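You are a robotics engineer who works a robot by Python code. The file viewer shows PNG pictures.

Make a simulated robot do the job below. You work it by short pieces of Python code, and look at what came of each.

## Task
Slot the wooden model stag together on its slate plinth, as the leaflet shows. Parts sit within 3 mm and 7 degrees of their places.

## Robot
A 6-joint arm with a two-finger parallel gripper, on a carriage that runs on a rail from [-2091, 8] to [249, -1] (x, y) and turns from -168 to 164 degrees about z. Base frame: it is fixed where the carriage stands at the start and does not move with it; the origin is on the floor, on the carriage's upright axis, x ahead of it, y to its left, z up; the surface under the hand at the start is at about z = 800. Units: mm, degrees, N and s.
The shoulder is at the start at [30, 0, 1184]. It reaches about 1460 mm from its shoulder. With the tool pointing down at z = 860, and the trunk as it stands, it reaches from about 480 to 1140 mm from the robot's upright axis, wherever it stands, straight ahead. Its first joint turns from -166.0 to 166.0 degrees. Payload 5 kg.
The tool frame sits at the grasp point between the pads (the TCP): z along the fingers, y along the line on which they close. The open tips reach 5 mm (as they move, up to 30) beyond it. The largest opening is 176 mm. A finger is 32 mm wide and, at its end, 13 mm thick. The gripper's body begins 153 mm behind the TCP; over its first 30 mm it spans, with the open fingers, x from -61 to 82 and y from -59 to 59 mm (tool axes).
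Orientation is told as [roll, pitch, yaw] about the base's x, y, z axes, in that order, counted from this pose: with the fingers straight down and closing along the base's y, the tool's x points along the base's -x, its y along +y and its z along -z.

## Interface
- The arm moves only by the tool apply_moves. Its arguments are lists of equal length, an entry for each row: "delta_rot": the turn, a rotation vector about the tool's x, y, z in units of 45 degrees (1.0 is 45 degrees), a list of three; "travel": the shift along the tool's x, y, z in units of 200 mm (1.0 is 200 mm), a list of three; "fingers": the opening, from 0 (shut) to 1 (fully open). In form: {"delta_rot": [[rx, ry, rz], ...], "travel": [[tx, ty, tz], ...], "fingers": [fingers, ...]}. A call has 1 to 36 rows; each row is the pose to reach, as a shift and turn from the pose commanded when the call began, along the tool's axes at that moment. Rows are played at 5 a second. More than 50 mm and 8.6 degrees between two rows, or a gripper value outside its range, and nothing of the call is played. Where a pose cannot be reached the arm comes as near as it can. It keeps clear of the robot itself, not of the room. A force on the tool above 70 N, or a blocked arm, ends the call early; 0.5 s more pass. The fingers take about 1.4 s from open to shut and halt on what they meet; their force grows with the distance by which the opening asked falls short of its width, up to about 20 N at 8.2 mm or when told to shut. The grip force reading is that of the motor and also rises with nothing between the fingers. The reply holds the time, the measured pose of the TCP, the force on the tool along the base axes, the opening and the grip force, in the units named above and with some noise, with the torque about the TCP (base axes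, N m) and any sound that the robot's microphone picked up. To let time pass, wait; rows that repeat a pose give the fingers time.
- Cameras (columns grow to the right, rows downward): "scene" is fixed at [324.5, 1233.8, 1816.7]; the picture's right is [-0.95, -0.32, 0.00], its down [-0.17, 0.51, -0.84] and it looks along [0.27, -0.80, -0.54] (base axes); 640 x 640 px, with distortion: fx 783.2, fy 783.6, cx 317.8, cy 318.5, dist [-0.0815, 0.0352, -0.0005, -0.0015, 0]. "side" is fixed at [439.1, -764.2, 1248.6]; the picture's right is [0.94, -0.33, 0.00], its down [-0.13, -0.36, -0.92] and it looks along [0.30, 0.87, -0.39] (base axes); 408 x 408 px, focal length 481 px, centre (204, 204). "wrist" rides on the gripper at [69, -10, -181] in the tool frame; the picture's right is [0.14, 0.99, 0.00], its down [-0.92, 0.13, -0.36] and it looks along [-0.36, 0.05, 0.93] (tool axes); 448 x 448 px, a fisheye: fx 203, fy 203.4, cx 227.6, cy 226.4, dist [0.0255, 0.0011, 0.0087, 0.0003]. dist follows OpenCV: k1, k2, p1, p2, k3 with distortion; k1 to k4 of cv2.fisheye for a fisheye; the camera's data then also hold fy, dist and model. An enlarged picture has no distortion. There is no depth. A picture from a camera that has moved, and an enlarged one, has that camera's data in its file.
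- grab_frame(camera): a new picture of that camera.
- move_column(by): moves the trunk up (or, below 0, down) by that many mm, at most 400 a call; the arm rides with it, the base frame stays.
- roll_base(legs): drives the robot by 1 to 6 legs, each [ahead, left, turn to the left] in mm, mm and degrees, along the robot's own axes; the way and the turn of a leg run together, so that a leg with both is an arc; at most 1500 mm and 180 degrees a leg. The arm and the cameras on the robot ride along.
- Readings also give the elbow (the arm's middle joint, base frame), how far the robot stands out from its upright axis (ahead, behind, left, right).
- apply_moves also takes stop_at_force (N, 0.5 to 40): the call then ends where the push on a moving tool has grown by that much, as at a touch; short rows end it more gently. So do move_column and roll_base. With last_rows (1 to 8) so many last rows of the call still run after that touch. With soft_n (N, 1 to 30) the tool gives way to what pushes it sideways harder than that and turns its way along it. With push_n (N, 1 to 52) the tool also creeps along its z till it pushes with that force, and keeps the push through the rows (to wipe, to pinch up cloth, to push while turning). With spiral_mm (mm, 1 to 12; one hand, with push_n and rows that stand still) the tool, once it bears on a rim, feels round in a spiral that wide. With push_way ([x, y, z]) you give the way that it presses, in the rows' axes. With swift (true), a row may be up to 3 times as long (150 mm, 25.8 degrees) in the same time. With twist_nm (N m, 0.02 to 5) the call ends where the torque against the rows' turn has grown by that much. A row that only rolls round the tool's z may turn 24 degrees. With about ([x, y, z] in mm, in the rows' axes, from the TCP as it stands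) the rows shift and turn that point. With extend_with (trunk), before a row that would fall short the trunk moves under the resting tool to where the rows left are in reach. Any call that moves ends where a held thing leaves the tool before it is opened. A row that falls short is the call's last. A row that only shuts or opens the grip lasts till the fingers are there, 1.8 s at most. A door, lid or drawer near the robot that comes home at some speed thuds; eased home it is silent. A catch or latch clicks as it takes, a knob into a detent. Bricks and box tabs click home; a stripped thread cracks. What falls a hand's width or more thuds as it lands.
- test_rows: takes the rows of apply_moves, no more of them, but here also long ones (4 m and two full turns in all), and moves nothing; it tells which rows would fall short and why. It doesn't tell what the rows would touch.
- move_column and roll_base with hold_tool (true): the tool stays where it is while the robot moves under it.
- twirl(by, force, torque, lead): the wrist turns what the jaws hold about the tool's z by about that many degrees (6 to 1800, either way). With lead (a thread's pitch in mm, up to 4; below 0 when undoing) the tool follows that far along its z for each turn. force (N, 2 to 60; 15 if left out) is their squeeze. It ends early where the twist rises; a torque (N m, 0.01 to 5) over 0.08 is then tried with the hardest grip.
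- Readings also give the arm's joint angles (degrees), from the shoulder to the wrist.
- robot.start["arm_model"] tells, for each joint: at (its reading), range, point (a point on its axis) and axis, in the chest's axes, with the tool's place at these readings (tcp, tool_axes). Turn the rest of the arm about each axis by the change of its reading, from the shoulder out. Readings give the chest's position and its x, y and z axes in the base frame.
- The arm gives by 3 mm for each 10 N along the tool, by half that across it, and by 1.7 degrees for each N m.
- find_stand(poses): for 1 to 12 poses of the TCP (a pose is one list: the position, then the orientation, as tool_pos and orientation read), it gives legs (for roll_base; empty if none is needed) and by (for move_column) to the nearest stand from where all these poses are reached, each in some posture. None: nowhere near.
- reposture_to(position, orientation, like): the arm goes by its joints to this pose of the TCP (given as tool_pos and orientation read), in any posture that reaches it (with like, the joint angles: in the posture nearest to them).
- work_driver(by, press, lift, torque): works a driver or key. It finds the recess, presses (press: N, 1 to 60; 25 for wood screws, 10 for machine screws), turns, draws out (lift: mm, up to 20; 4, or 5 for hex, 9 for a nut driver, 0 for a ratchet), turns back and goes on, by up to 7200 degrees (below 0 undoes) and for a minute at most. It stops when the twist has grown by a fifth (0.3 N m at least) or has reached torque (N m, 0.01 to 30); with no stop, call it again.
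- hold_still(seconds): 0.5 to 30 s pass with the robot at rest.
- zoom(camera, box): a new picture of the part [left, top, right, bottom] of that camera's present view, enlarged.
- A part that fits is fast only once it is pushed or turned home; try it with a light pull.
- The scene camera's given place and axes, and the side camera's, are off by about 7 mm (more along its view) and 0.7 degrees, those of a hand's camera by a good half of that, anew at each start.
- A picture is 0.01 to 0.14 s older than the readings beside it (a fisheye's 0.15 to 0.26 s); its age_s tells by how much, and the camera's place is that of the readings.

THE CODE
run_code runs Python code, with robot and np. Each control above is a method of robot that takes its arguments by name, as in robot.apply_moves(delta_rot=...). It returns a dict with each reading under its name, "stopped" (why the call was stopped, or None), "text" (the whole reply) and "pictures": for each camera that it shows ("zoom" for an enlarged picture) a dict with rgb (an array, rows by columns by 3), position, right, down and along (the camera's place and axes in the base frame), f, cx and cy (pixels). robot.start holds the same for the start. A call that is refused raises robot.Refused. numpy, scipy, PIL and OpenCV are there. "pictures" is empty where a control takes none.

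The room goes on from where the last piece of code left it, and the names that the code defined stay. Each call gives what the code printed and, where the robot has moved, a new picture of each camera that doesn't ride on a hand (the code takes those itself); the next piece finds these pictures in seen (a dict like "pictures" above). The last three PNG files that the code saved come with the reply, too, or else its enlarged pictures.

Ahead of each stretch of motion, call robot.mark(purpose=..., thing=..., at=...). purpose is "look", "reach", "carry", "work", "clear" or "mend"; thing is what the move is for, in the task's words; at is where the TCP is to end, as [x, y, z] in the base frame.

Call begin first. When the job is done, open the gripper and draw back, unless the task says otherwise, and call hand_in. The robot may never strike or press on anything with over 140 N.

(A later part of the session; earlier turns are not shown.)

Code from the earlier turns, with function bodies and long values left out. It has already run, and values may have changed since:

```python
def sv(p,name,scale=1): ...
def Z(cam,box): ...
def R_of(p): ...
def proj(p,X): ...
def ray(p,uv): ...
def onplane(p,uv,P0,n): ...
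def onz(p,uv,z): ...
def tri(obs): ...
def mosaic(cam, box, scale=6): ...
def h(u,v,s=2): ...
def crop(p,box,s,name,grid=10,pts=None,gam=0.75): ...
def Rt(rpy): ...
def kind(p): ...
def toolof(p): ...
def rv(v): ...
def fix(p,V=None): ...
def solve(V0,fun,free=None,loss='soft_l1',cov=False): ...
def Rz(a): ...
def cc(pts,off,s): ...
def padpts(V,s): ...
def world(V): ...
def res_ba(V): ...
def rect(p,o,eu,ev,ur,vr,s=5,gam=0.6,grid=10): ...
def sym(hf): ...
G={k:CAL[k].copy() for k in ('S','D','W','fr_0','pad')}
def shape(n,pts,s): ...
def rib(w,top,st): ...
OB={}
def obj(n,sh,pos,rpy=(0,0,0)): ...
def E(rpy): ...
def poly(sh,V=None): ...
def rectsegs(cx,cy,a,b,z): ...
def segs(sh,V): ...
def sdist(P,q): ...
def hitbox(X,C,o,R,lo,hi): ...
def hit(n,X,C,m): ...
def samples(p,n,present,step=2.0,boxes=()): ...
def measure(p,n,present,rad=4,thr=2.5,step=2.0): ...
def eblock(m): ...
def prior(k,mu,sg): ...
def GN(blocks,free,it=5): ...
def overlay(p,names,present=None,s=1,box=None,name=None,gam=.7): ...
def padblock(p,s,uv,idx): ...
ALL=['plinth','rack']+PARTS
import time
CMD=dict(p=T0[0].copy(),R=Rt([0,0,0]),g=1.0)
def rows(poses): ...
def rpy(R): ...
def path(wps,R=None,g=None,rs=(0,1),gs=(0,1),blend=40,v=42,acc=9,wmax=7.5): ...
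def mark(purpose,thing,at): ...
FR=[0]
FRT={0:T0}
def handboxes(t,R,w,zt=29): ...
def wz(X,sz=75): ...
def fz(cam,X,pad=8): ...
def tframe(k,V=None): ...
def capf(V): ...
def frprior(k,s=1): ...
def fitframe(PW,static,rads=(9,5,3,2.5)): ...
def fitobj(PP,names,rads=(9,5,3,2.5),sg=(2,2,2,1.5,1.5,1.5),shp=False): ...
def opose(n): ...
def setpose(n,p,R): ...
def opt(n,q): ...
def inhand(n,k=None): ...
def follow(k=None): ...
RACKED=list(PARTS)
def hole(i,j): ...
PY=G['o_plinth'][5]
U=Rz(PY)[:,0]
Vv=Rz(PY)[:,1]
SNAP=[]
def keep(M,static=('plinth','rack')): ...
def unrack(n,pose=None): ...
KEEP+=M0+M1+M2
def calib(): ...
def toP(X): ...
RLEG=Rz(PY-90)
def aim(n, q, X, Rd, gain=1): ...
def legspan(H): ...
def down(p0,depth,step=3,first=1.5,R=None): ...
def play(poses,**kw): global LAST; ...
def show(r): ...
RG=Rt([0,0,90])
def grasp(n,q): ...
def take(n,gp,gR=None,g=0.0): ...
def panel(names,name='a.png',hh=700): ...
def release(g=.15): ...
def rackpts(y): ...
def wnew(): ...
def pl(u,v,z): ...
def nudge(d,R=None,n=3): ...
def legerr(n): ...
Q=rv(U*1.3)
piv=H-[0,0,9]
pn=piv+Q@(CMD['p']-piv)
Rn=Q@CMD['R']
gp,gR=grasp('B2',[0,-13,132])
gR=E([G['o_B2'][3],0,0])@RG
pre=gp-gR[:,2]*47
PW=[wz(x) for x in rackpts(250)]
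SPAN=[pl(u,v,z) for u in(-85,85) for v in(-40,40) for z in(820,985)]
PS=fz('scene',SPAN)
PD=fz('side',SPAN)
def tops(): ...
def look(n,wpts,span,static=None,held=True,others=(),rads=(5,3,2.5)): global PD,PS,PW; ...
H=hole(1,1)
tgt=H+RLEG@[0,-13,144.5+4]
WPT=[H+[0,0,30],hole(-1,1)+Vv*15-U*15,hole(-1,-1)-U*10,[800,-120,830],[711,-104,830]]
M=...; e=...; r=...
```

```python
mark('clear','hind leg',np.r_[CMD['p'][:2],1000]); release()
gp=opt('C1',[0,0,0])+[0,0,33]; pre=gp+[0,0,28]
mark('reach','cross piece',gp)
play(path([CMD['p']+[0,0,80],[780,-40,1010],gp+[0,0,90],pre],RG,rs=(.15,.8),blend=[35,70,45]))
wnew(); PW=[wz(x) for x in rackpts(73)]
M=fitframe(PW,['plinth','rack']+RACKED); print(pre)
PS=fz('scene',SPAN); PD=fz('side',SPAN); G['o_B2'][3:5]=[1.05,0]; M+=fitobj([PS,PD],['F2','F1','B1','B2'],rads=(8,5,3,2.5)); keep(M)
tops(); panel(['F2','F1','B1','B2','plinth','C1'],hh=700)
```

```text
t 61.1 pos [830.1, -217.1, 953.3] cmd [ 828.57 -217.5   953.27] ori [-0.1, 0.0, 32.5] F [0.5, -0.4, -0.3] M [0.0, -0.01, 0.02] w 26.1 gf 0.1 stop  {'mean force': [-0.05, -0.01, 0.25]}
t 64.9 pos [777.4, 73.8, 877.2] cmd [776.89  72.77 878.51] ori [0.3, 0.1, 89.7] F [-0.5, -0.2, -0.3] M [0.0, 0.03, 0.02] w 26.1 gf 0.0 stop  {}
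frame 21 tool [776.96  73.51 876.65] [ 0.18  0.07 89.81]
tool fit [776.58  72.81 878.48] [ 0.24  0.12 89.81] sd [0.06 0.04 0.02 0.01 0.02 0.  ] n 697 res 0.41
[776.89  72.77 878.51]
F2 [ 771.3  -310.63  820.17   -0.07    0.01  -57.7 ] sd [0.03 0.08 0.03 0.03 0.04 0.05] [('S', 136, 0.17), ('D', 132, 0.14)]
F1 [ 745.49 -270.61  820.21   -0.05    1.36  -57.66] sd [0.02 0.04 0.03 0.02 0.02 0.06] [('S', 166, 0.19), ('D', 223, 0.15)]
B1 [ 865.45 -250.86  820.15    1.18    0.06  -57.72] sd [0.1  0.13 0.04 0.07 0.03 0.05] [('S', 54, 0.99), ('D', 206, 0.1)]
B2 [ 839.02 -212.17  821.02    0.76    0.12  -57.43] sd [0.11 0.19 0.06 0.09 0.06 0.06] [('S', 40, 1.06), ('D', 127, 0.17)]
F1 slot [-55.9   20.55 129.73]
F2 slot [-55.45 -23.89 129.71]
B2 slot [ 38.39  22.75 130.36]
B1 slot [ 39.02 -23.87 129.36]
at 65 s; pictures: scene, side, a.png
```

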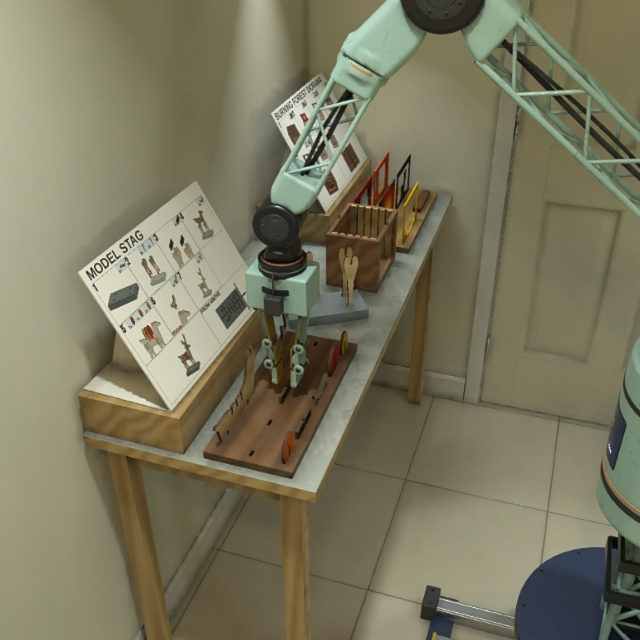

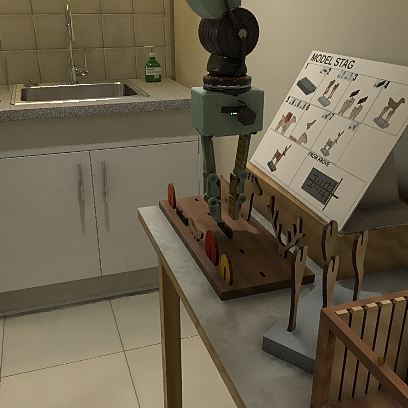

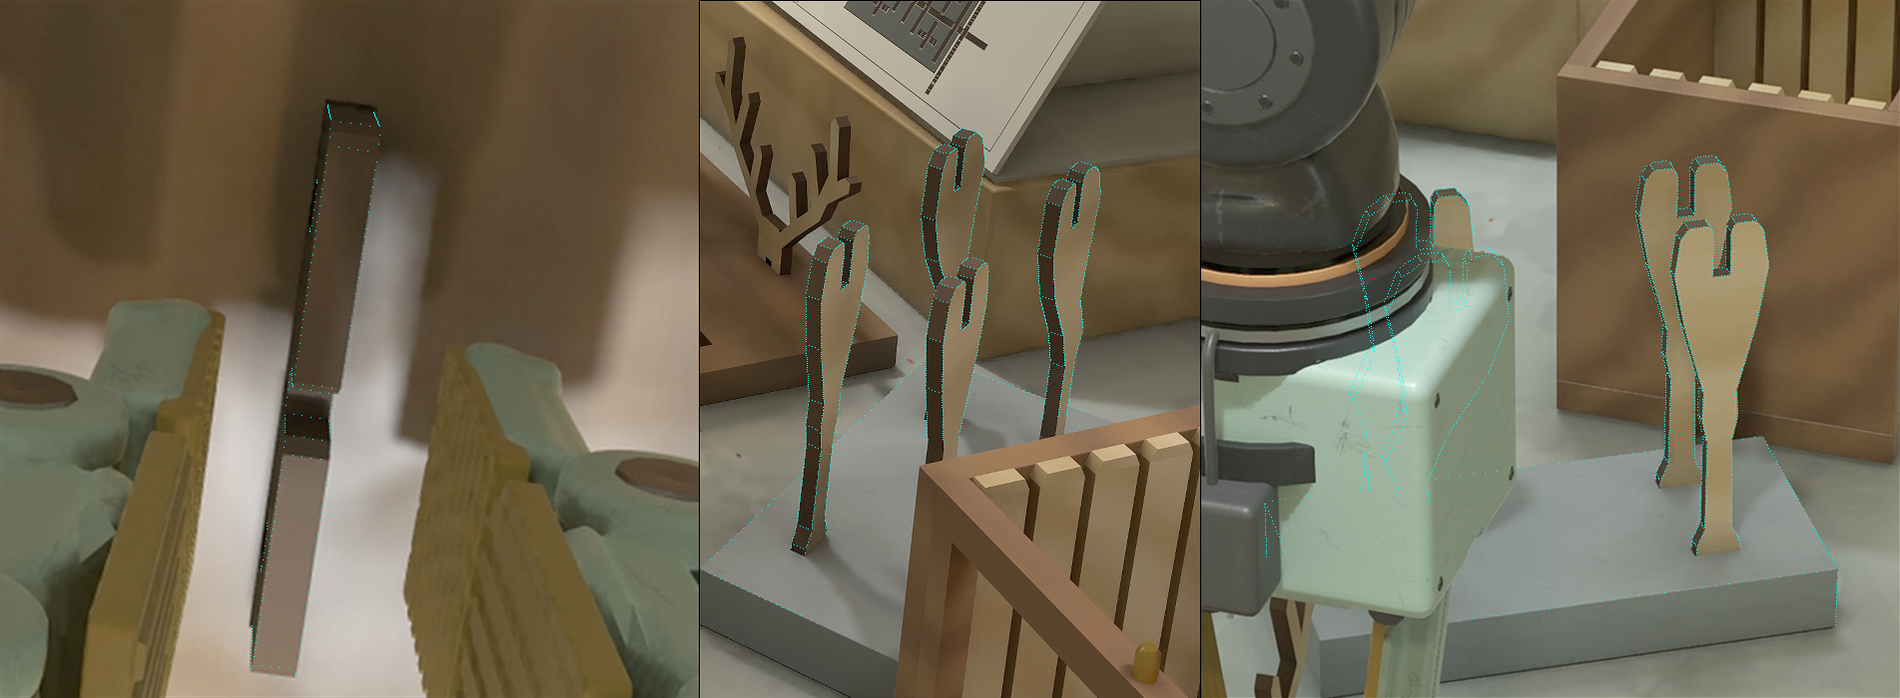

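```python
KEEP[:]=[m for m in KEEP if m['n'] not in('B1@21','B2@21')]; SNAP.remove('B1@21'); SNAP.remove('B2@21')
G['o_B1']=G['o_B1@17'].copy(); G['o_B2']=G['o_B1'].copy(); G['o_B2'][:3]+=hole(1,1)-hole(1,-1)
def handboxes(t,R,w,zt=29):
    B=[]
    for s in (1,-1):
        def yy(a,b): return sorted([s*(w/2+a),s*(w/2+b)])
        for (xh,a,b,z0,z1) in ((16.5,.3,13.5,zt-42,zt+.5),(9,10,19,zt-42,zt-8),(18,4,30,zt-115,zt-34),(16.5,2,6,zt-92,zt-46),(18,6,48,-160,zt-105)):
            y=yy(a,b); B.append((t,R,[-xh,y[0],z0],[xh,y[1],z1]))
    return B
def bodyboxes(t,R): return [(t,R,[-63,-61,-245],[84,61,-150]),(t,R,[-62,-62,-420],[62,62,-245])]
_fz=fz
def fz(cam,X,pad=8):
    p=_fz(cam,X,pad); p['boxes']=list(p['boxes'])+bodyboxes(*FRT[FR[0]]); return p
r=take('C1',gp)
assert 4<r['gripper_width']<7
RCR=Rz(PY); ZPL=G['o_plinth'][2]
tgt=pl(39.3,0,ZPL+131.5+5+12+33)
mark('carry','cross piece',tgt-[0,0,41])
play(path([CMD['p']+[0,0,75],[790,-60,1030],tgt+[0,0,32],tgt],RCR@RG,rs=(.2,.85),blend=[50,60,25],acc=7))
TOP=[pl(u,v,z) for u in(-85,85) for v in(-45,45) for z in(860,1015)]
WPT=[pl(39,-12,955),pl(-55,0,930),pl(60,-10,826),pl(-60,0,826),[842,-100,850],[720,-120,830]]
M=look('C1',WPT,TOP,others=['B1','B2','F1','F2'],rads=(7,5,3,2.5)); tops()
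print(toP(opt('C1',[[0,-24,-12],[0,24,-12]])))
panel(['C1','B1','B2','F1','F2','plinth'])
p,R=opose('C1'); sv(np.vstack([rect(PD,p-3*R[:,0],R[:,1],R[:,2],(-45,45),(-40,25),12,.4,grid=5)]),'b.png')
```

```text
t 66.7 pos [778.4, 72.5, 850.0] cmd [777.1   72.74 850.54] ori [0.2, 0.1, 89.7] F [0.7, 0.0, 0.2] M [-0.03, -0.04, 0.03] w 6.0 gf 18.8 stop  {}
t 70.6 pos [838.5, -240.2, 1004.9] cmd [ 838.75 -239.69 1006.96] ori [0.1, -0.2, 122.3] F [-0.4, -1.1, -0.3] M [0.05, 0.0, -0.01] w 6.0 gf 18.4 stop  {}
frame 22 tool [ 838.7  -239.62 1005.75] [  0.26  -0.17 122.2 ]
tool fit [ 837.71 -239.47 1004.72] [  0.3   -0.07 122.09] sd [0.35 0.19 0.13 0.03 0.05 0.01] n 332 res 0.32
C1 [ 836.82 -238.5   971.67    0.23   -0.42   32.44] sd [0.02 0.02 0.02 0.05 0.07 0.03] [('S', 79, 0.46), ('D', 117, 0.7), ('W', 57, 0.96), ('W', 52, 0.86), ('W', 9, 1.18)]
B1 [ 865.51 -250.9   819.85    1.01   -0.01  -57.76] sd [0.02 0.02 0.03 0.01 0.01 0.03] [('S', 100, 0.55), ('D', 190, 0.28), ('W', 147, 0.5), ('W', 146, 0.23), ('W', 4, 0.18)]
B2 [ 840.11 -210.66  820.03    0.63    0.07  -57.56] sd [0.03 0.07 0.03 0.02 0.04 0.06] [('S', 166, 0.32), ('D', 109, 0.17), ('W', 24, 0.96), ('W', 24, 0.51)]
F1 [ 745.59 -270.44  820.08   -0.1     1.33  -57.71] sd [0.02 0.02 0.02 0.01 0.01 0.04] [('S', 168, 0.54), ('D', 227, 0.2), ('W', 222, 0.21), ('W', 191, 0.25)]
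F2 [ 771.39 -310.47  820.08   -0.11   -0.02  -57.69] sd [0.03 0.02 0.02 0.02 0.01 0.04] [('S', 135, 0.43), ('D', 133, 0.41), ('W', 223, 0.17), ('W', 221, 0.2)]
in hand [-1.25  0.07 33.05] [ 0.16 -0.71  0.35]
F1 slot [-55.61  20.72 129.6 ]
F2 slot [-55.2  -23.74 129.63]
B2 slot [ 40.42  23.59 129.4 ]
B1 slot [ 39.44 -23.74 129.11]
[[ 38.45 -21.93 134.11]
 [ 38.38  26.07 134.31]]
at 71 s; pictures: scene, side, a.png, b.png
```

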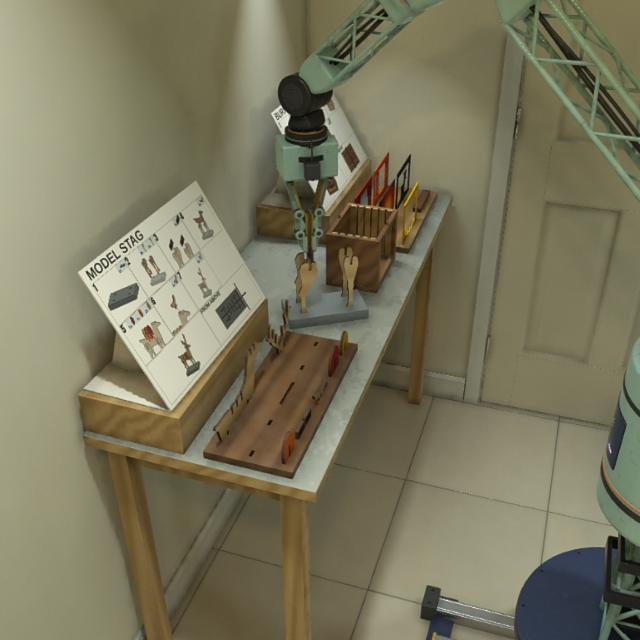

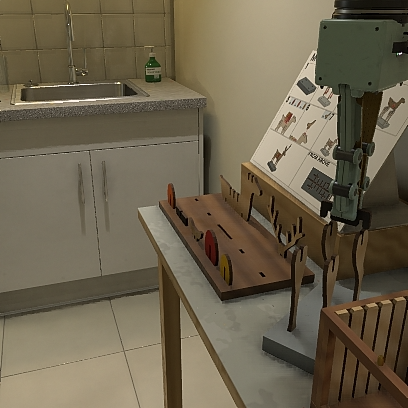

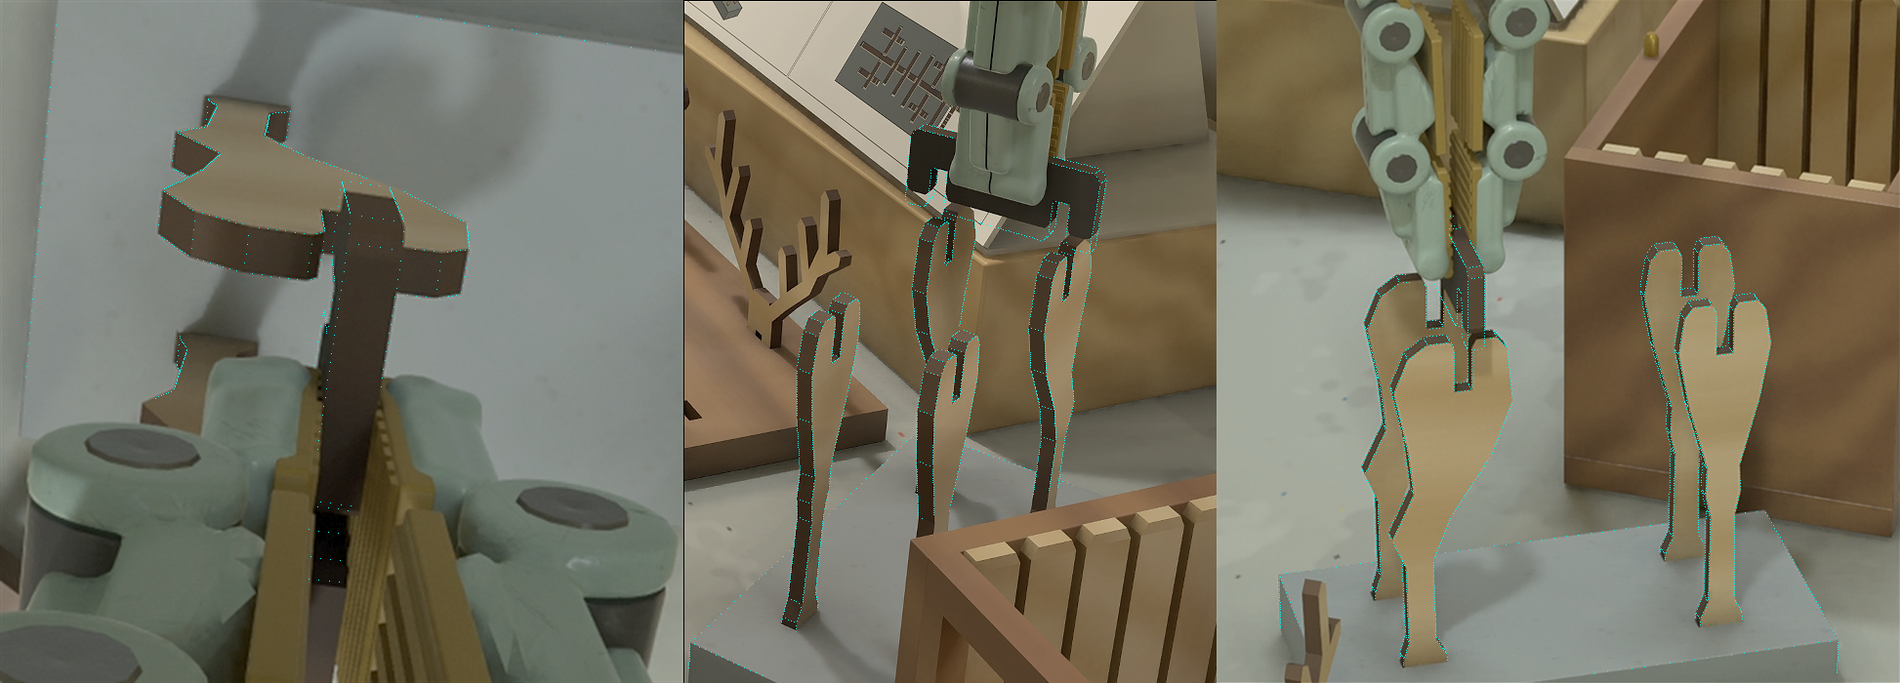

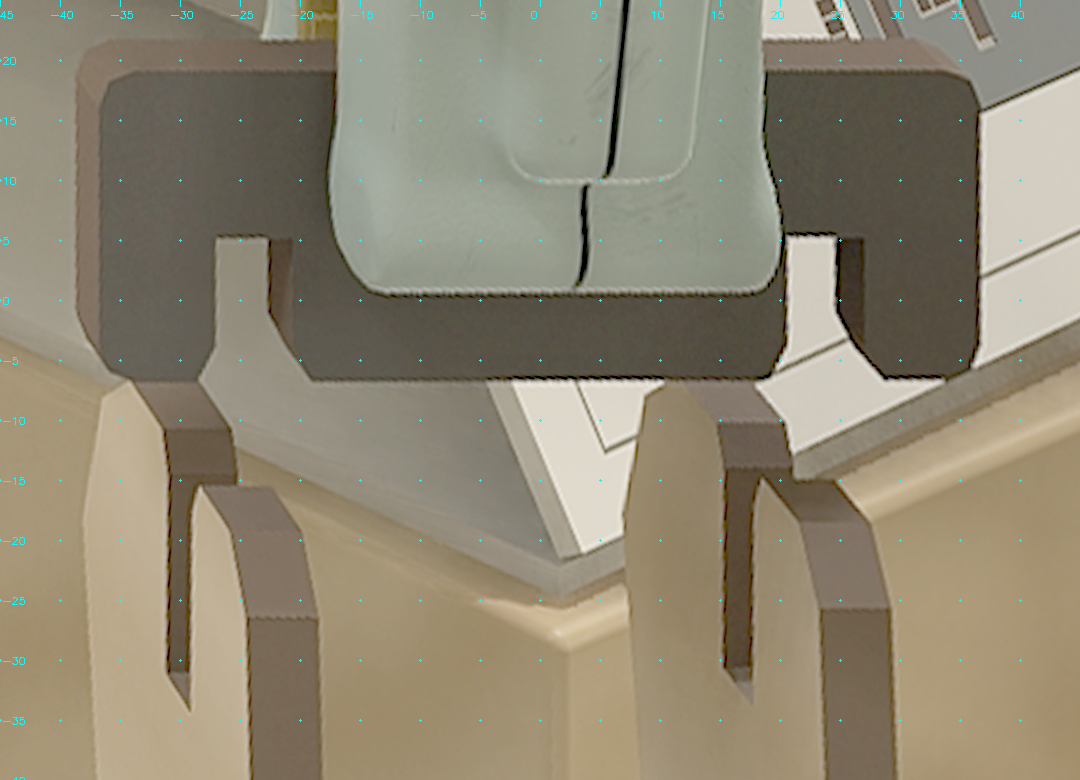

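```python
shape('cross2',[(19,-6.6),(20.7,-3.6),(20.7,5.2),(27.1,5.2),(27.1,-3.6),(28.8,-6.6),(33.7,-6.6),(35.8,-5.7),(36.6,-3.6),(36.6,16),(35.8,18.2),(33.7,19),(4.9,19),(3.2,16),(3.2,6.2)],True)
OB['C1']=OB['C2']='cross2'
LEGS=['F1','F2','B1','B2']
M=fitframe(PW,['plinth','rack']+RACKED,rads=(3,2.5))+fitobj([PS,PD]+PW,['C1']+LEGS,rads=(4,3,2.5))
M+=[m for p in (PS,PD) for m in [measure(p,'plinth',ALL,3)] if m]
keep(M); t0=time.time(); calib(); print(time.time()-t0)
def sync(names):
    for n in names: G['o_'+n]=G['o_%s@%d'%(n,FR[0])].copy()
sync(['C1']+LEGS); fitobj([PS,PD]+PW,['C1']+LEGS,rads=(2.5,)); inhand('C1'); tops(); print(toP(opt('C1',[[0,-23.9,-6.6],[0,23.9,-6.6]])))
print(G['sh_hind'][10:16].tolist(),G['sh_front'][-4:].tolist(),G['sh_cross2'].round(2).tolist())
panel(['C1']+LEGS,hh=500)
```

```text
tool fit [ 837.71 -239.47 1004.72] [  0.3   -0.07 122.09] sd [0.35 0.19 0.13 0.03 0.05 0.01] n 330 res 0.32
C1 [ 836.79 -238.58  971.75    0.34   -0.31   32.5 ] sd [0.02 0.02 0.02 0.05 0.07 0.03] [('S', 80, 0.31), ('D', 110, 1.02), ('W', 51, 0.49), ('W', 49, 0.38), ('W', 8, 1.72)]
F1 [ 745.59 -270.44  820.08   -0.1     1.33  -57.71] sd [0.02 0.02 0.02 0.01 0.01 0.04] [('S', 168, 0.54), ('D', 227, 0.2), ('W', 222, 0.21), ('W', 191, 0.25)]
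F2 [ 771.39 -310.47  820.08   -0.11   -0.02  -57.69] sd [0.03 0.02 0.02 0.02 0.01 0.04] [('S', 135, 0.43), ('D', 133, 0.42), ('W', 223, 0.17), ('W', 221, 0.2)]
B1 [ 865.51 -250.9   819.86    1.02   -0.02  -57.75] sd [0.02 0.02 0.03 0.01 0.01 0.03] [('S', 106, 0.62), ('D', 201, 0.27), ('W', 151, 0.5), ('W', 150, 0.23), ('W', 4, 0.23)]
B2 [ 840.12 -210.66  820.03    0.63    0.07  -57.55] sd [0.03 0.07 0.03 0.02 0.03 0.05] [('S', 171, 0.33), ('D', 119, 0.17), ('W', 24, 0.94), ('W', 24, 0.51)]
S [ 5.12 10.54  2.92 -0.31  0.02  0.28] [0.79 0.56 0.91 0.01 0.03 0.02]
D [ 5.95 -4.8  -2.67  0.17 -0.24  0.03] [0.44 0.53 0.49 0.01 0.03 0.02]
W [-2.57 -0.03  2.7  -0.05 -0.11 -0.3 ] [0.1  0.22 0.52 0.03 0.03 0.02]
pad [ 15.61  88.17   4.33 -37.06 -43.19 -86.8   17.23 105.37 -40.94  -2.45] [0.05 0.13 0.54 0.55 0.55 0.56 0.1  0.2  0.58 0.21]
sh_plinth [94.5  47.7  55.86 23.93  8.34  3.26 24.71] [0.05 0.03 0.03 0.02 0.02 0.01 0.5 ]
o_plinth [ 805.97 -260.33  824.75   -0.01   -0.01   32.42] [0.18 0.19 0.56 0.01 0.01 0.03]
o_rack [776.72  73.81 816.99   0.01   0.02   0.08] [0.19 0.19 0.56 0.01 0.01 0.03]
[(0, [0.1, 0.7, -1.4]), (1, [-0.3, 0.4, 0.5]), (2, [0.4, 0.3, -0.2]), (3, [0.2, 0.3, 0.4]), (8, [0.9, -0.8, -0.7]), (9, [-1.0, -0.1, 2.2]), (13, [0.1, -1.6, -1.5]), (14, [0.1, 0.5, 0.3]), (17, [0.2, -0.9, -0.3]), (18, [0.4, 0.3, 0.9]), (21, [-0.5, 0.3, 1.3]), (22, [-0.7, 0.4, -1.2])]
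8.143202304840088
C1 [ 837.19 -238.2   971.4     0.25   -0.46   32.37] sd [0.02 0.02 0.02 0.04 0.07 0.02] [('S', 78, 0.35), ('D', 109, 0.16), ('W', 51, 0.63), ('W', 47, 0.52), ('W', 9, 0.17)]
F1 [ 745.91 -270.16  819.65   -0.03    1.37  -57.69] sd [0.02 0.02 0.02 0.01 0.01 0.04] [('S', 167, 0.21), ('D', 225, 0.14), ('W', 223, 0.23), ('W', 191, 0.21)]
F2 [ 771.84 -310.22  819.64   -0.04    0.02  -57.66] sd [0.03 0.02 0.02 0.02 0.01 0.03] [('S', 135, 0.17), ('D', 131, 0.18), ('W', 223, 0.15), ('W', 222, 0.18)]
B1 [ 866.02 -250.45  819.47    1.1     0.02  -57.68] sd [0.02 0.02 0.03 0.01 0.01 0.03] [('S', 107, 0.26), ('D', 203, 0.21), ('W', 151, 0.35), ('W', 150, 0.19), ('W', 3, 0.14)]
B2 [ 840.47 -210.15  819.49    0.59    0.09  -57.52] sd [0.03 0.06 0.03 0.02 0.03 0.05] [('S', 174, 0.22), ('D', 121, 0.12), ('W', 25, 0.77), ('W', 25, 0.36)]
in hand [-1.25 -0.01 33.11] [ 0.12 -0.67  0.2 ]
F1 slot [-55.87  20.66 129.87]
F2 slot [-55.44 -23.89 129.9 ]
B2 slot [ 40.55  23.61 129.58]
B1 slot [ 39.34 -23.89 129.41]
[[ 38.29 -21.95 139.93]
 [ 38.33  25.85 140.15]]
[[-9.570143918343936, 137.2251194333684], [-11.147705054472832, 134.19169507578513], [-11.155832752129797, 117.2699822397501], [-17.478365682308546, 117.25573117546958], [-17.439972291919563, 134.2048688541415], [-19.106609380328322, 137.25171286631144]] [[12.015754224906157, 137.02241051908737], [4.744050053635986, 137.03355144398083], [3.1420988512578707, 133.99987739833426], [3.15499056973841, 117.05613307426019]] [[18.98, -6.74], [20.7, -3.67], [20.71, 5.28], [27.1, 5.2], [27.15, -3.7], [28.69, -6.7], [33.76, -6.79], [35.98, -5.98], [36.8, -3.74], [36.86, 16.14], [36.05, 18.38], [33.94, 19.25], [4.94, 19.22], [3.24, 16.14], [3.2, 6.2]]
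at 71 s; pictures: a.png
```

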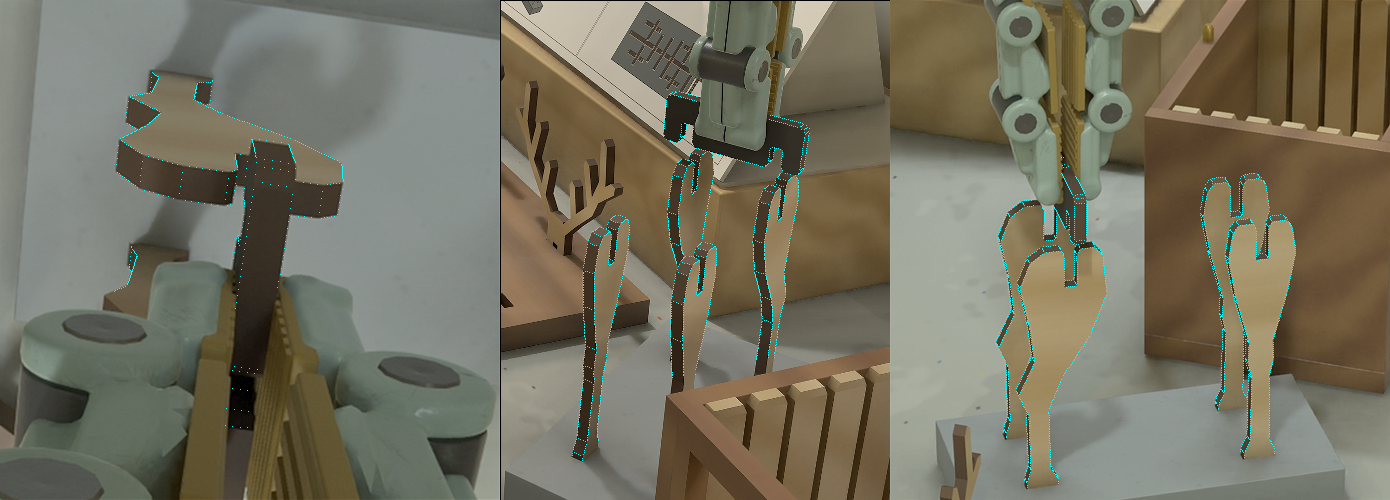

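```python
PY=G['o_plinth'][5]; U=Rz(PY)[:,0]; Vv=Rz(PY)[:,1]; RCR=Rz(PY); RLEG=Rz(PY-90); ZPL=G['o_plinth'][2]
def crosspos(n): q=toP(opt(n,[[0,-23.9,-6.7],[0,23.9,-6.7]])); print(n,q.round(2).tolist()); return q.mean(0)
mark('work','cross piece',CMD['p']-[0,0,40])
nudge(1.6*U-1.9*Vv+[0,0,-6])
M=look('C1',WPT,TOP); c=crosspos('C1')
e=c-[39.9,-.1,0]
if abs(e[0])<.9 and abs(e[1])<1.5:
    p0=CMD['p']-.7*(e[0]*U+e[1]*Vv)
    r=play(down(p0,39,first=1,step=4),stop_at_force=5)
    M=look('C1',WPT,TOP,others=['B1','B2']); c=crosspos('C1'); tops()
panel(['C1']+LEGS,hh=700)
```

```text
t 71.5 pos [841.0, -240.0, 999.6] cmd [ 841.12 -240.43 1000.96] ori [0.1, -0.2, 122.3] F [-0.3, 0.3, -0.8] M [-0.04, -0.03, -0.02] w 6.0 gf 18.8 stop  {}
frame 23 tool [ 841.55 -241.58  999.65] [  0.25  -0.17 122.17]
tool fit [ 840.71 -240.15  998.52] [  0.25  -0.2  122.18] sd [0.34 0.19 0.14 0.03 0.05 0.01] n 309 res 0.33
C1 [ 839.63 -238.87  966.74    0.29    0.11   32.38] sd [0.02 0.02 0.02 0.04 0.07 0.02] [('S', 86, 0.62), ('D', 111, 0.36), ('W', 69, 0.89), ('W', 54, 0.62), ('W', 10, 0.65)]
in hand [-1.55  0.1  31.79] [ 0.09 -0.13  0.21]
C1 [[39.92, -23.82, 135.15], [39.95, 23.97, 135.4]]
t 74.4 pos [842.7, -242.0, 964.9] cmd [ 841.16 -240.55  964.89] ori [0.1, -0.1, 122.3] F [0.2, 0.1, 0.5] M [0.0, -0.02, 0.02] w 6.0 gf 18.7 stop stopped in row 11: the force on the tool changed by as much as was asked; the commanded pose now lies on the row's line, as far along as the tool got {}
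frame 24 tool [ 840.43 -241.78  964.3 ] [  0.19  -0.14 122.31]
tool fit [ 841.32 -240.49  963.59] [  0.1   -0.17 122.2 ] sd [0.31 0.16 0.14 0.03 0.05 0.01] n 252 res 0.32
C1 [ 840.37 -239.2   931.35    0.09   -0.21   32.24] sd [0.02 0.02 0.03 0.06 0.08 0.02] [('S', 50, 0.34), ('D', 66, 0.44), ('W', 57, 0.38), ('W', 45, 0.36), ('W', 3, 0.51)]
B1 [ 866.14 -250.41  819.49    0.72    0.21  -57.63] sd [0.02 0.02 0.03 0.01 0.01 0.03] [('S', 41, 0.25), ('D', 177, 0.12), ('W', 152, 0.21), ('W', 150, 0.14)]
B2 [ 840.37 -210.27  819.44    0.59    0.11  -57.54] sd [0.05 0.11 0.04 0.03 0.06 0.09] [('S', 158, 0.18), ('D', 71, 0.15), ('W', 7, 1.37), ('W', 3, 0.26)]
in hand [-1.5   0.06 32.24] [-0.08 -0.32  0.04]
C1 [[40.34, -24.51, 99.85], [40.48, 23.29, 99.94]]
F1 slot [-55.87  20.66 129.87]
F2 slot [-55.44 -23.89 129.9 ]
B2 slot [ 40.43  23.53 129.54]
B1 slot [ 40.34 -24.38 129.53]
at 74 s; pictures: scene, side, a.png
```

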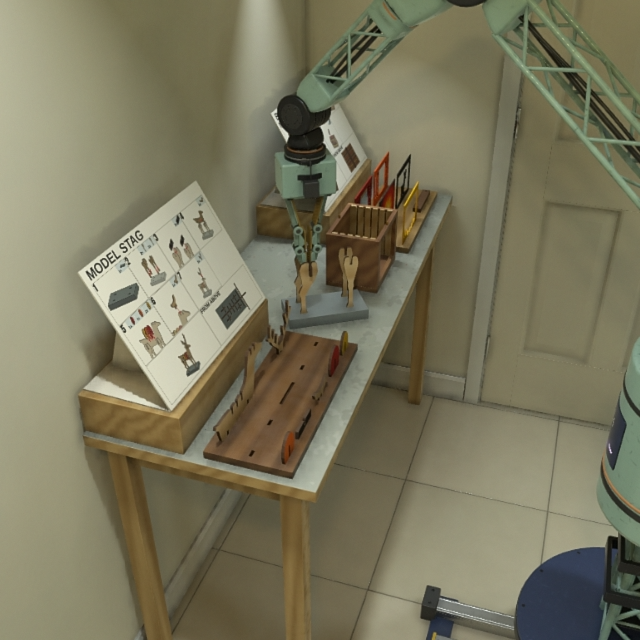

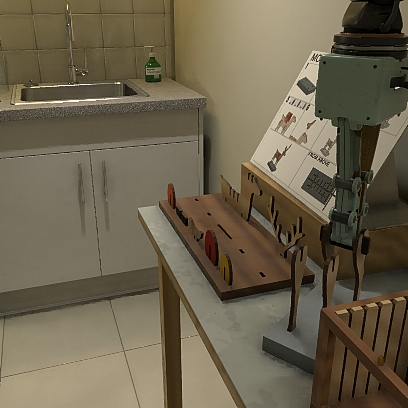

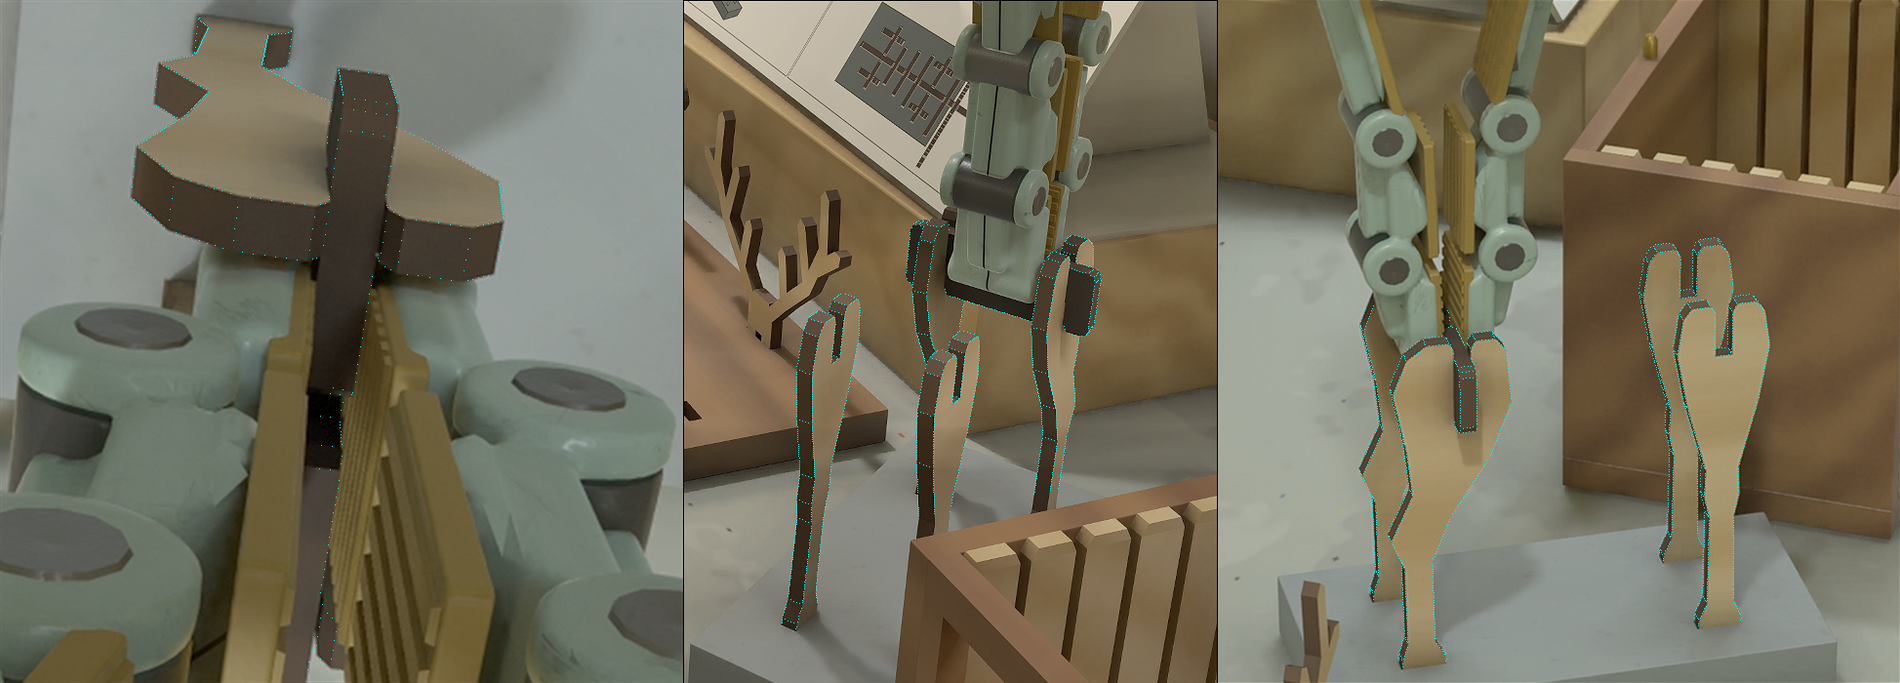

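```python
mark('clear','cross piece',np.r_[CMD['p'][:2],1010]); release()
gp=opt('C2',[0,0,0])+[0,0,33]; pre=gp+[0,0,28]
mark('reach','cross piece',gp)
play(path([CMD['p']+[0,0,70],[765,-40,1015],gp+[0,0,90],pre],RG,rs=(.15,.8),blend=[32,70,45]))
wnew(); PW=[wz(x) for x in ([711,150,830],[776,120,830],[842,130,880],[711,40,830],[800,-30,840])]
M=fitframe(PW,['plinth','rack']+RACKED); print(pre)
PS=fz('scene',SPAN); PD=fz('side',SPAN); M+=fitobj([PS,PD],LEGS+['C1'],rads=(5,3,2.5))
tops(); crosspos('C1'); panel(LEGS+['plinth','C1','C2'],hh=600)
```

```text
t 74.9 pos [842.6, -242.0, 964.6] cmd [ 841.16 -240.55  964.89] ori [0.1, -0.2, 122.3] F [0.3, 0.1, -0.1] M [-0.01, 0.01, -0.02] w 25.7 gf 0.1 stop  {'mean force': [-0.13, -0.16, 0.99]}
t 78.9 pos [712.3, 164.3, 877.1] cmd [710.81 161.85 877.85] ori [0.1, 0.1, 89.9] F [-0.1, 0.0, -0.4] M [0.01, -0.03, 0.0] w 25.7 gf 0.0 stop  {}
frame 25 tool [711.7  163.46 877.43] [-0.02  0.14 89.98]
tool fit [711.21 162.45 877.37] [ 0.13  0.14 90.14] sd [0.08 0.04 0.03 0.01 0.02 0.01] n 863 res 0.30
[710.81 161.85 877.85]
F1 [ 745.93 -270.16  819.66   -0.02    1.36  -57.64] sd [0.03 0.05 0.03 0.03 0.02 0.06] [('S', 121, 0.17), ('D', 223, 0.12)]
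F2 [ 771.9  -310.2   819.62   -0.01    0.02  -57.66] sd [0.19 0.26 0.04 0.13 0.06 0.06] [('S', 34, 0.12), ('D', 131, 0.13)]
B1 [ 866.02 -250.47  819.7     2.15    0.03  -57.7 ] sd [0.45 0.56 0.42 0.11 0.04 0.07] [('D', 175, 0.1)]
B2 [ 840.62 -209.96  819.45    1.91   -0.09  -57.68] sd [0.56 0.95 0.47 0.15 0.1  0.09] [('D', 98, 0.1)]
C1 [ 835.45 -243.69  933.24    0.74   13.47   33.24] sd [0.57 0.79 0.48 0.17 0.41 0.32] [('D', 90, 1.12)]
F1 slot [-55.88  20.66 129.89]
F2 slot [-55.45 -23.91 129.87]
B2 slot [ 37.7   24.16 129.15]
B1 slot [ 36.86 -23.92 129.31]
C1 [[32.55, -25.61, 101.66], [32.0, 22.19, 102.27]]
at 79 s; pictures: scene, side, a.png
```

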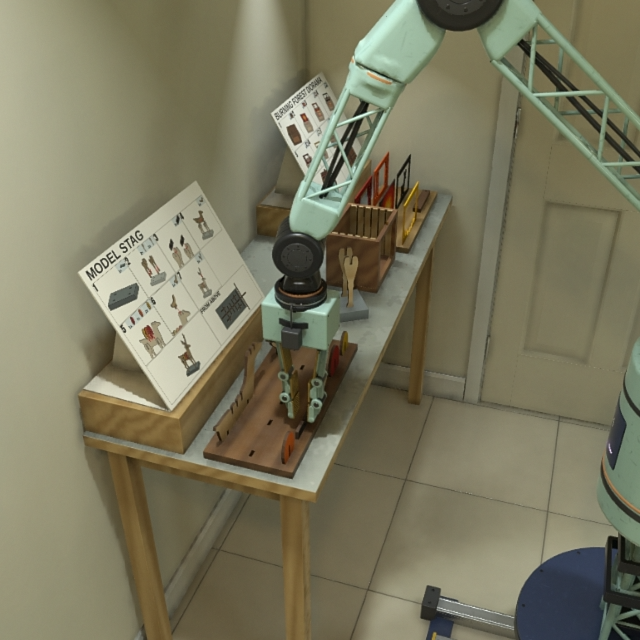

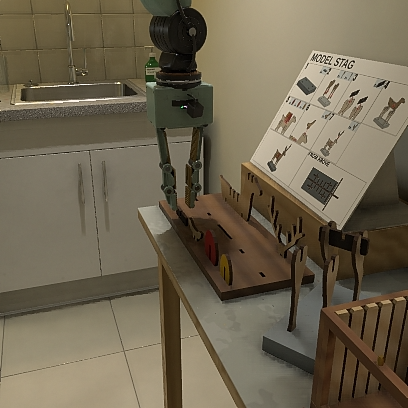

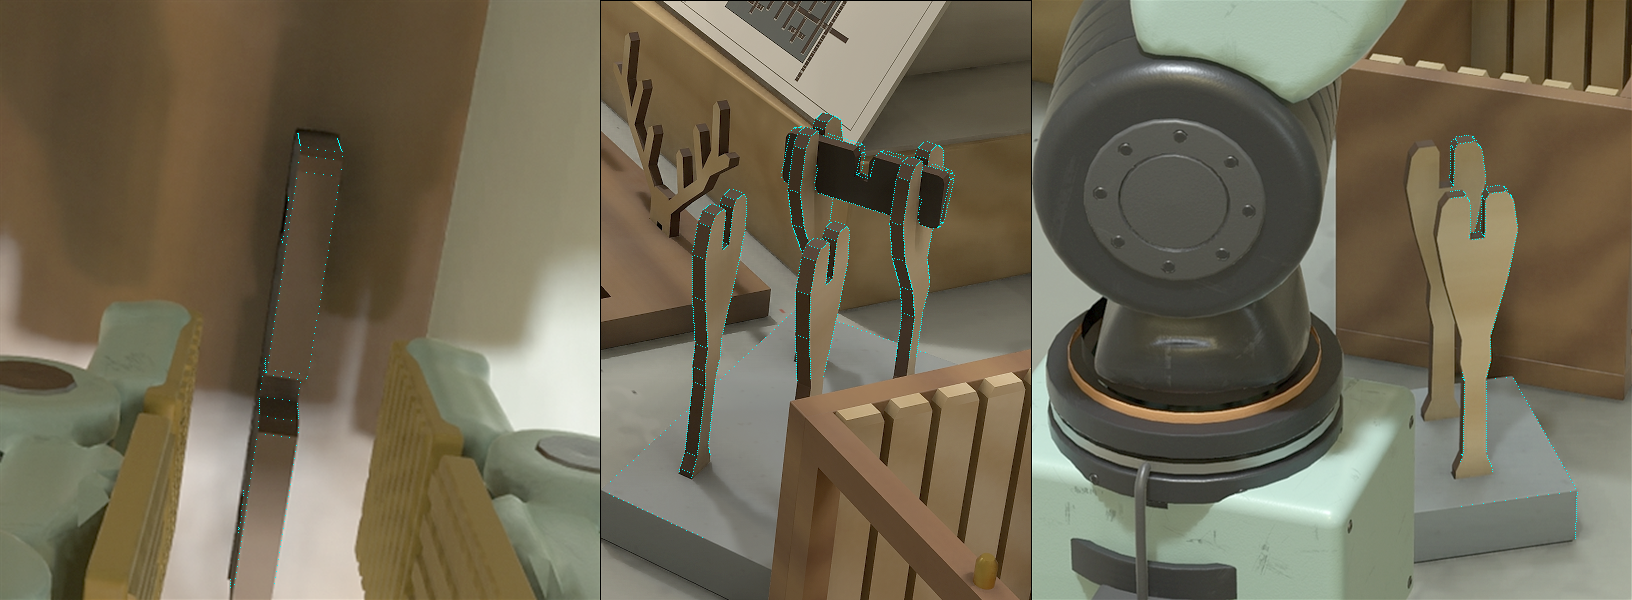

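```python
G['o_C1']=np.r_[pl(38,0,ZPL+106.4),0,-2,PY]
r=take('C2',gp+[0,1.5,0])
assert 4<r['gripper_width']<7
RT=RCR@E([-3.5,0,0])
org=pl(-55.7,21.4,ZPL+135.5)-RT@[0,23.9,-6.7]; tgt=org+RT@[0,1,33]+[0,0,1]
mark('carry','cross piece',pl(-55.7,1,965))
play(path([CMD['p']+[0,0,75],[730,-60,1025],tgt+[0,0,30],tgt],RT@RG,rs=(.2,.85),blend=[50,60,25],acc=7))
WPT=[pl(-55,-12,955),pl(39,0,930),pl(60,-10,826),pl(-70,-10,826),[842,-100,850],[700,-140,820]]
M=look('C2',WPT,TOP,others=LEGS+['C1'],rads=(7,5,3,2.5)); tops(); crosspos('C1'); c=crosspos('C2')
panel(['C1','C2']+LEGS+['plinth'])
```

```text
t 80.8 pos [711.5, 163.2, 850.3] cmd [710.52 162.94 850.18] ori [0.0, 0.1, 89.9] F [2.7, 0.2, 0.0] M [-0.03, -0.09, 0.01] w 6.0 gf 18.9 stop  {}
t 85.0 pos [758.8, -289.0, 1000.9] cmd [ 758.43 -289.38 1002.28] ori [-0.2, 3.4, 122.3] F [0.1, 0.7, -0.2] M [0.0, 0.01, -0.02] w 6.0 gf 18.9 stop  {}
frame 26 tool [ 758.52 -288.77 1002.5 ] [  0.01   3.43 122.43]
tool fit [ 759.7  -287.65 1001.65] [  0.03   3.42 122.25] sd [0.15 0.19 0.09 0.03 0.02 0.01] n 468 res 0.37
C2 [ 761.1  -290.44  967.95   -3.31   -0.44   32.79] sd [0.02 0.02 0.02 0.04 0.06 0.03] [('S', 73, 0.75), ('D', 106, 0.26), ('W', 71, 0.56), ('W', 63, 0.62), ('W', 10, 3.96)]
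F1 [ 745.81 -270.33  819.7    -0.05    1.35  -57.58] sd [0.02 0.04 0.03 0.02 0.02 0.06] [('S', 162, 0.24), ('D', 216, 0.13)]
F2 [ 771.78 -310.19  819.41   -0.22   -0.04  -57.58] sd [0.03 0.03 0.03 0.02 0.02 0.04] [('S', 105, 0.99), ('D', 126, 0.55), ('W', 101, 0.42), ('W', 101, 0.41)]
B1 [ 865.84 -250.69  819.27    1.74   -0.    -57.87] sd [0.03 0.03 0.03 0.02 0.01 0.03] [('S', 110, 0.79), ('D', 175, 0.59), ('W', 145, 0.52), ('W', 145, 1.02)]
B2 [ 840.76 -210.45  819.05    1.63   -0.28  -57.91] sd [0.03 0.05 0.04 0.02 0.02 0.05] [('S', 156, 1.83), ('D', 31, 1.12), ('W', 161, 0.41), ('W', 109, 1.17), ('W', 97, 0.46)]
C1 [ 838.45 -239.81  930.89    0.24   -2.1    32.02] sd [0.01 0.02 0.03 0.06 0.05 0.03] [('S', 76, 2.87), ('D', 69, 0.97), ('W', 119, 0.33), ('W', 97, 0.65), ('W', 41, 0.26)]
in hand [ 1.09  0.29 33.82] [ 0.11 -0.51  0.51]
F1 slot [-56.    20.62 129.93]
F2 slot [-55.05 -23.69 129.67]
B2 slot [ 38.22  24.19 128.84]
B1 slot [ 37.55 -23.88 129.01]
C1 [[38.53, -23.98, 99.33], [38.85, 23.82, 99.54]]
C2 [[-53.79, -25.64, 137.89], [-54.08, 22.08, 135.14]]
at 85 s; pictures: scene, side, a.png
```

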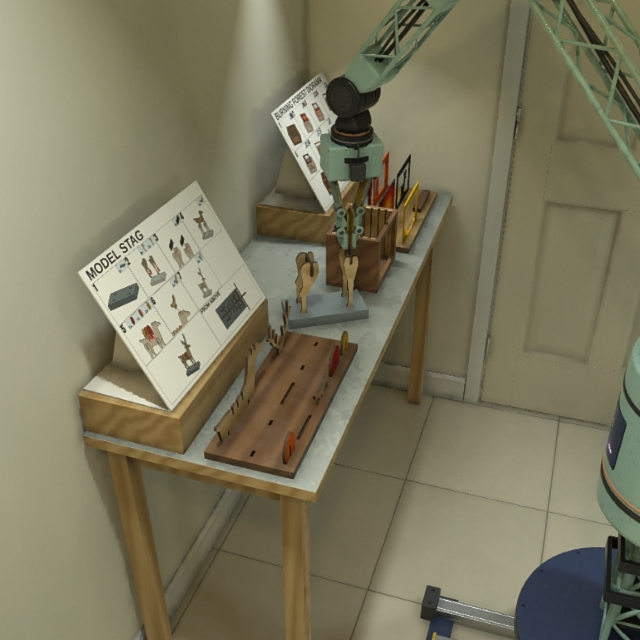

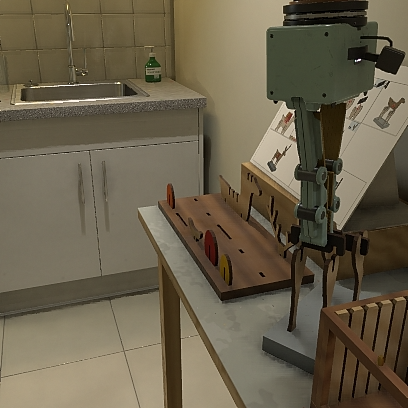

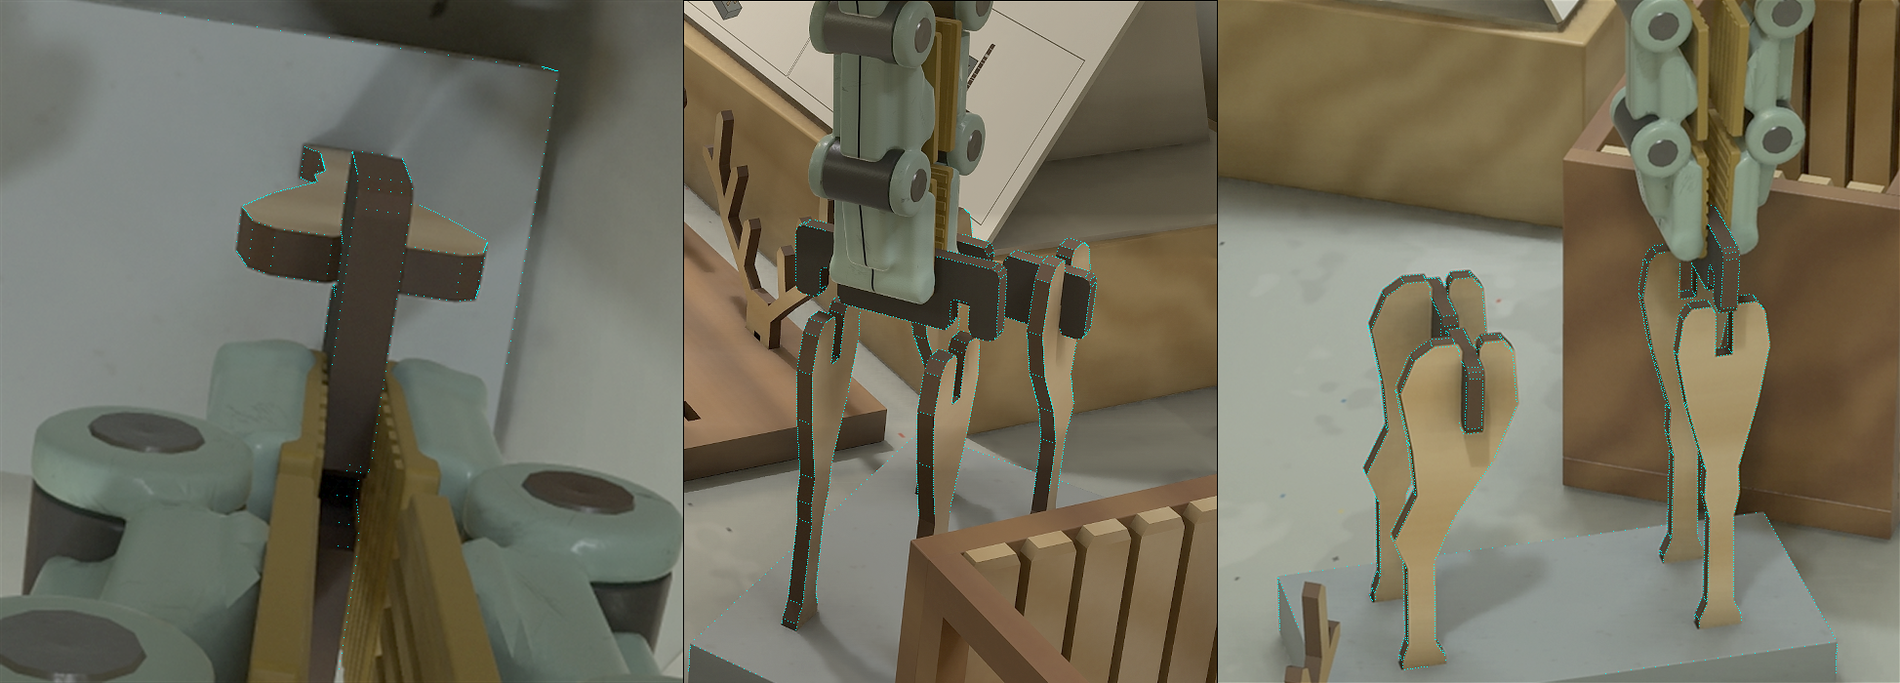

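```python
def joint(names,static=None,rads=(4,3,2.5),PP=None):
    static=static or ['plinth','rack']+RACKED; k=FR[0]
    pr=[prior('o_'+n,G['o_'+n],(2,2,2,1.5,1.5,1.5)) for n in names]
    for rad in rads:
        M=[m for p in PW for n in static for m in [measure(p,n,ALL,rad)] if m]+[m for p in [PS,PD]+PW for n in names for m in [measure(p,n,ALL,rad)] if m]
        sd=GN([eblock(m) for m in M]+pr+[frprior(k)],['o_'+n for n in names]+['fr_%d'%k],8)
    t,R=tframe(k); print('tool',t,rpy(R))
    for n in list(names)+static:
        l=[(kind(m['p']),len(m['idx']),round(float(np.median(np.abs(eblock(m)[1](G)))),2)) for m in M if m['n']==n]
        if l: print(n,toP(G['o_'+n][:3]),G['o_'+n][3:],l)
    return M
def rackcheck():
    RS=[[x,y,z] for x in(690,865) for y in(-140,285) for z in (800,880)]
    a,b=fz('scene',RS),fz('side',RS); old={n:G['o_'+n].copy() for n in ['rack']+RACKED}
    fitobj([a,b],['rack']+RACKED,rads=(6,4,3,2.5))
    for n in old: print(n,'moved',G['o_'+n]-old[n])
    return a,b,old
a_,b_,OLD=rackcheck(); sv(a_,'a.png',.5)
```

```text
rack [775.32  73.95 816.96   0.01   0.04   0.27] sd [0.02 0.02 0.02 0.01 0.02 0.01] [('S', 154, 0.14), ('D', 146, 0.09)]
body [840.68 178.19 816.31  -0.05   0.05   0.19] sd [0.02 0.03 0.02 0.01 0.02 0.01] [('S', 447, 0.19), ('D', 416, 0.17)]
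antler [841.7  -56.66 817.21  -0.02   0.04   0.28] sd [0.02 0.03 0.02 0.03 0.02 0.01] [('S', 399, 0.15), ('D', 302, 0.17)]
ears [709.47  62.62 816.97   0.01   0.13   0.26] sd [0.04 0.07 0.03 0.07 0.1  0.04] [('S', 116, 0.15), ('D', 122, 0.19)]
red [709.95 -29.69 816.59  -0.01   0.01   0.31] sd [0.02 0.07 0.04 0.13 0.04 0.04] [('S', 134, 0.22), ('D', 130, 0.23)]
orange [708.52 247.16 816.11  -0.02   0.03   0.22] sd [0.03 0.08 0.04 0.15 0.05 0.05] [('S', 116, 0.25), ('D', 111, 0.2)]
yellow [ 710.29 -103.92  816.68    0.06    0.04    0.33] sd [0.03 0.07 0.05 0.16 0.06 0.05] [('S', 96, 0.19), ('D', 98, 0.24)]
rack moved [-1.4   0.14 -0.03 -0.    0.03  0.18]
body moved [-1.67  0.34 -0.    0.01 -0.01  0.12]
antler moved [-1.02  0.39 -0.01  0.01  0.01  0.2 ]
ears moved [-1.47 -0.03 -0.04  0.03  0.12  0.17]
red moved [-1.16 -0.08 -0.02  0.01  0.    0.22]
orange moved [-2.12 -0.05  0.05 -0.1  -0.06  0.12]
yellow moved [-0.92 -0.07 -0.03 -0.01  0.03  0.28]
at 85 s; pictures: a.png
```

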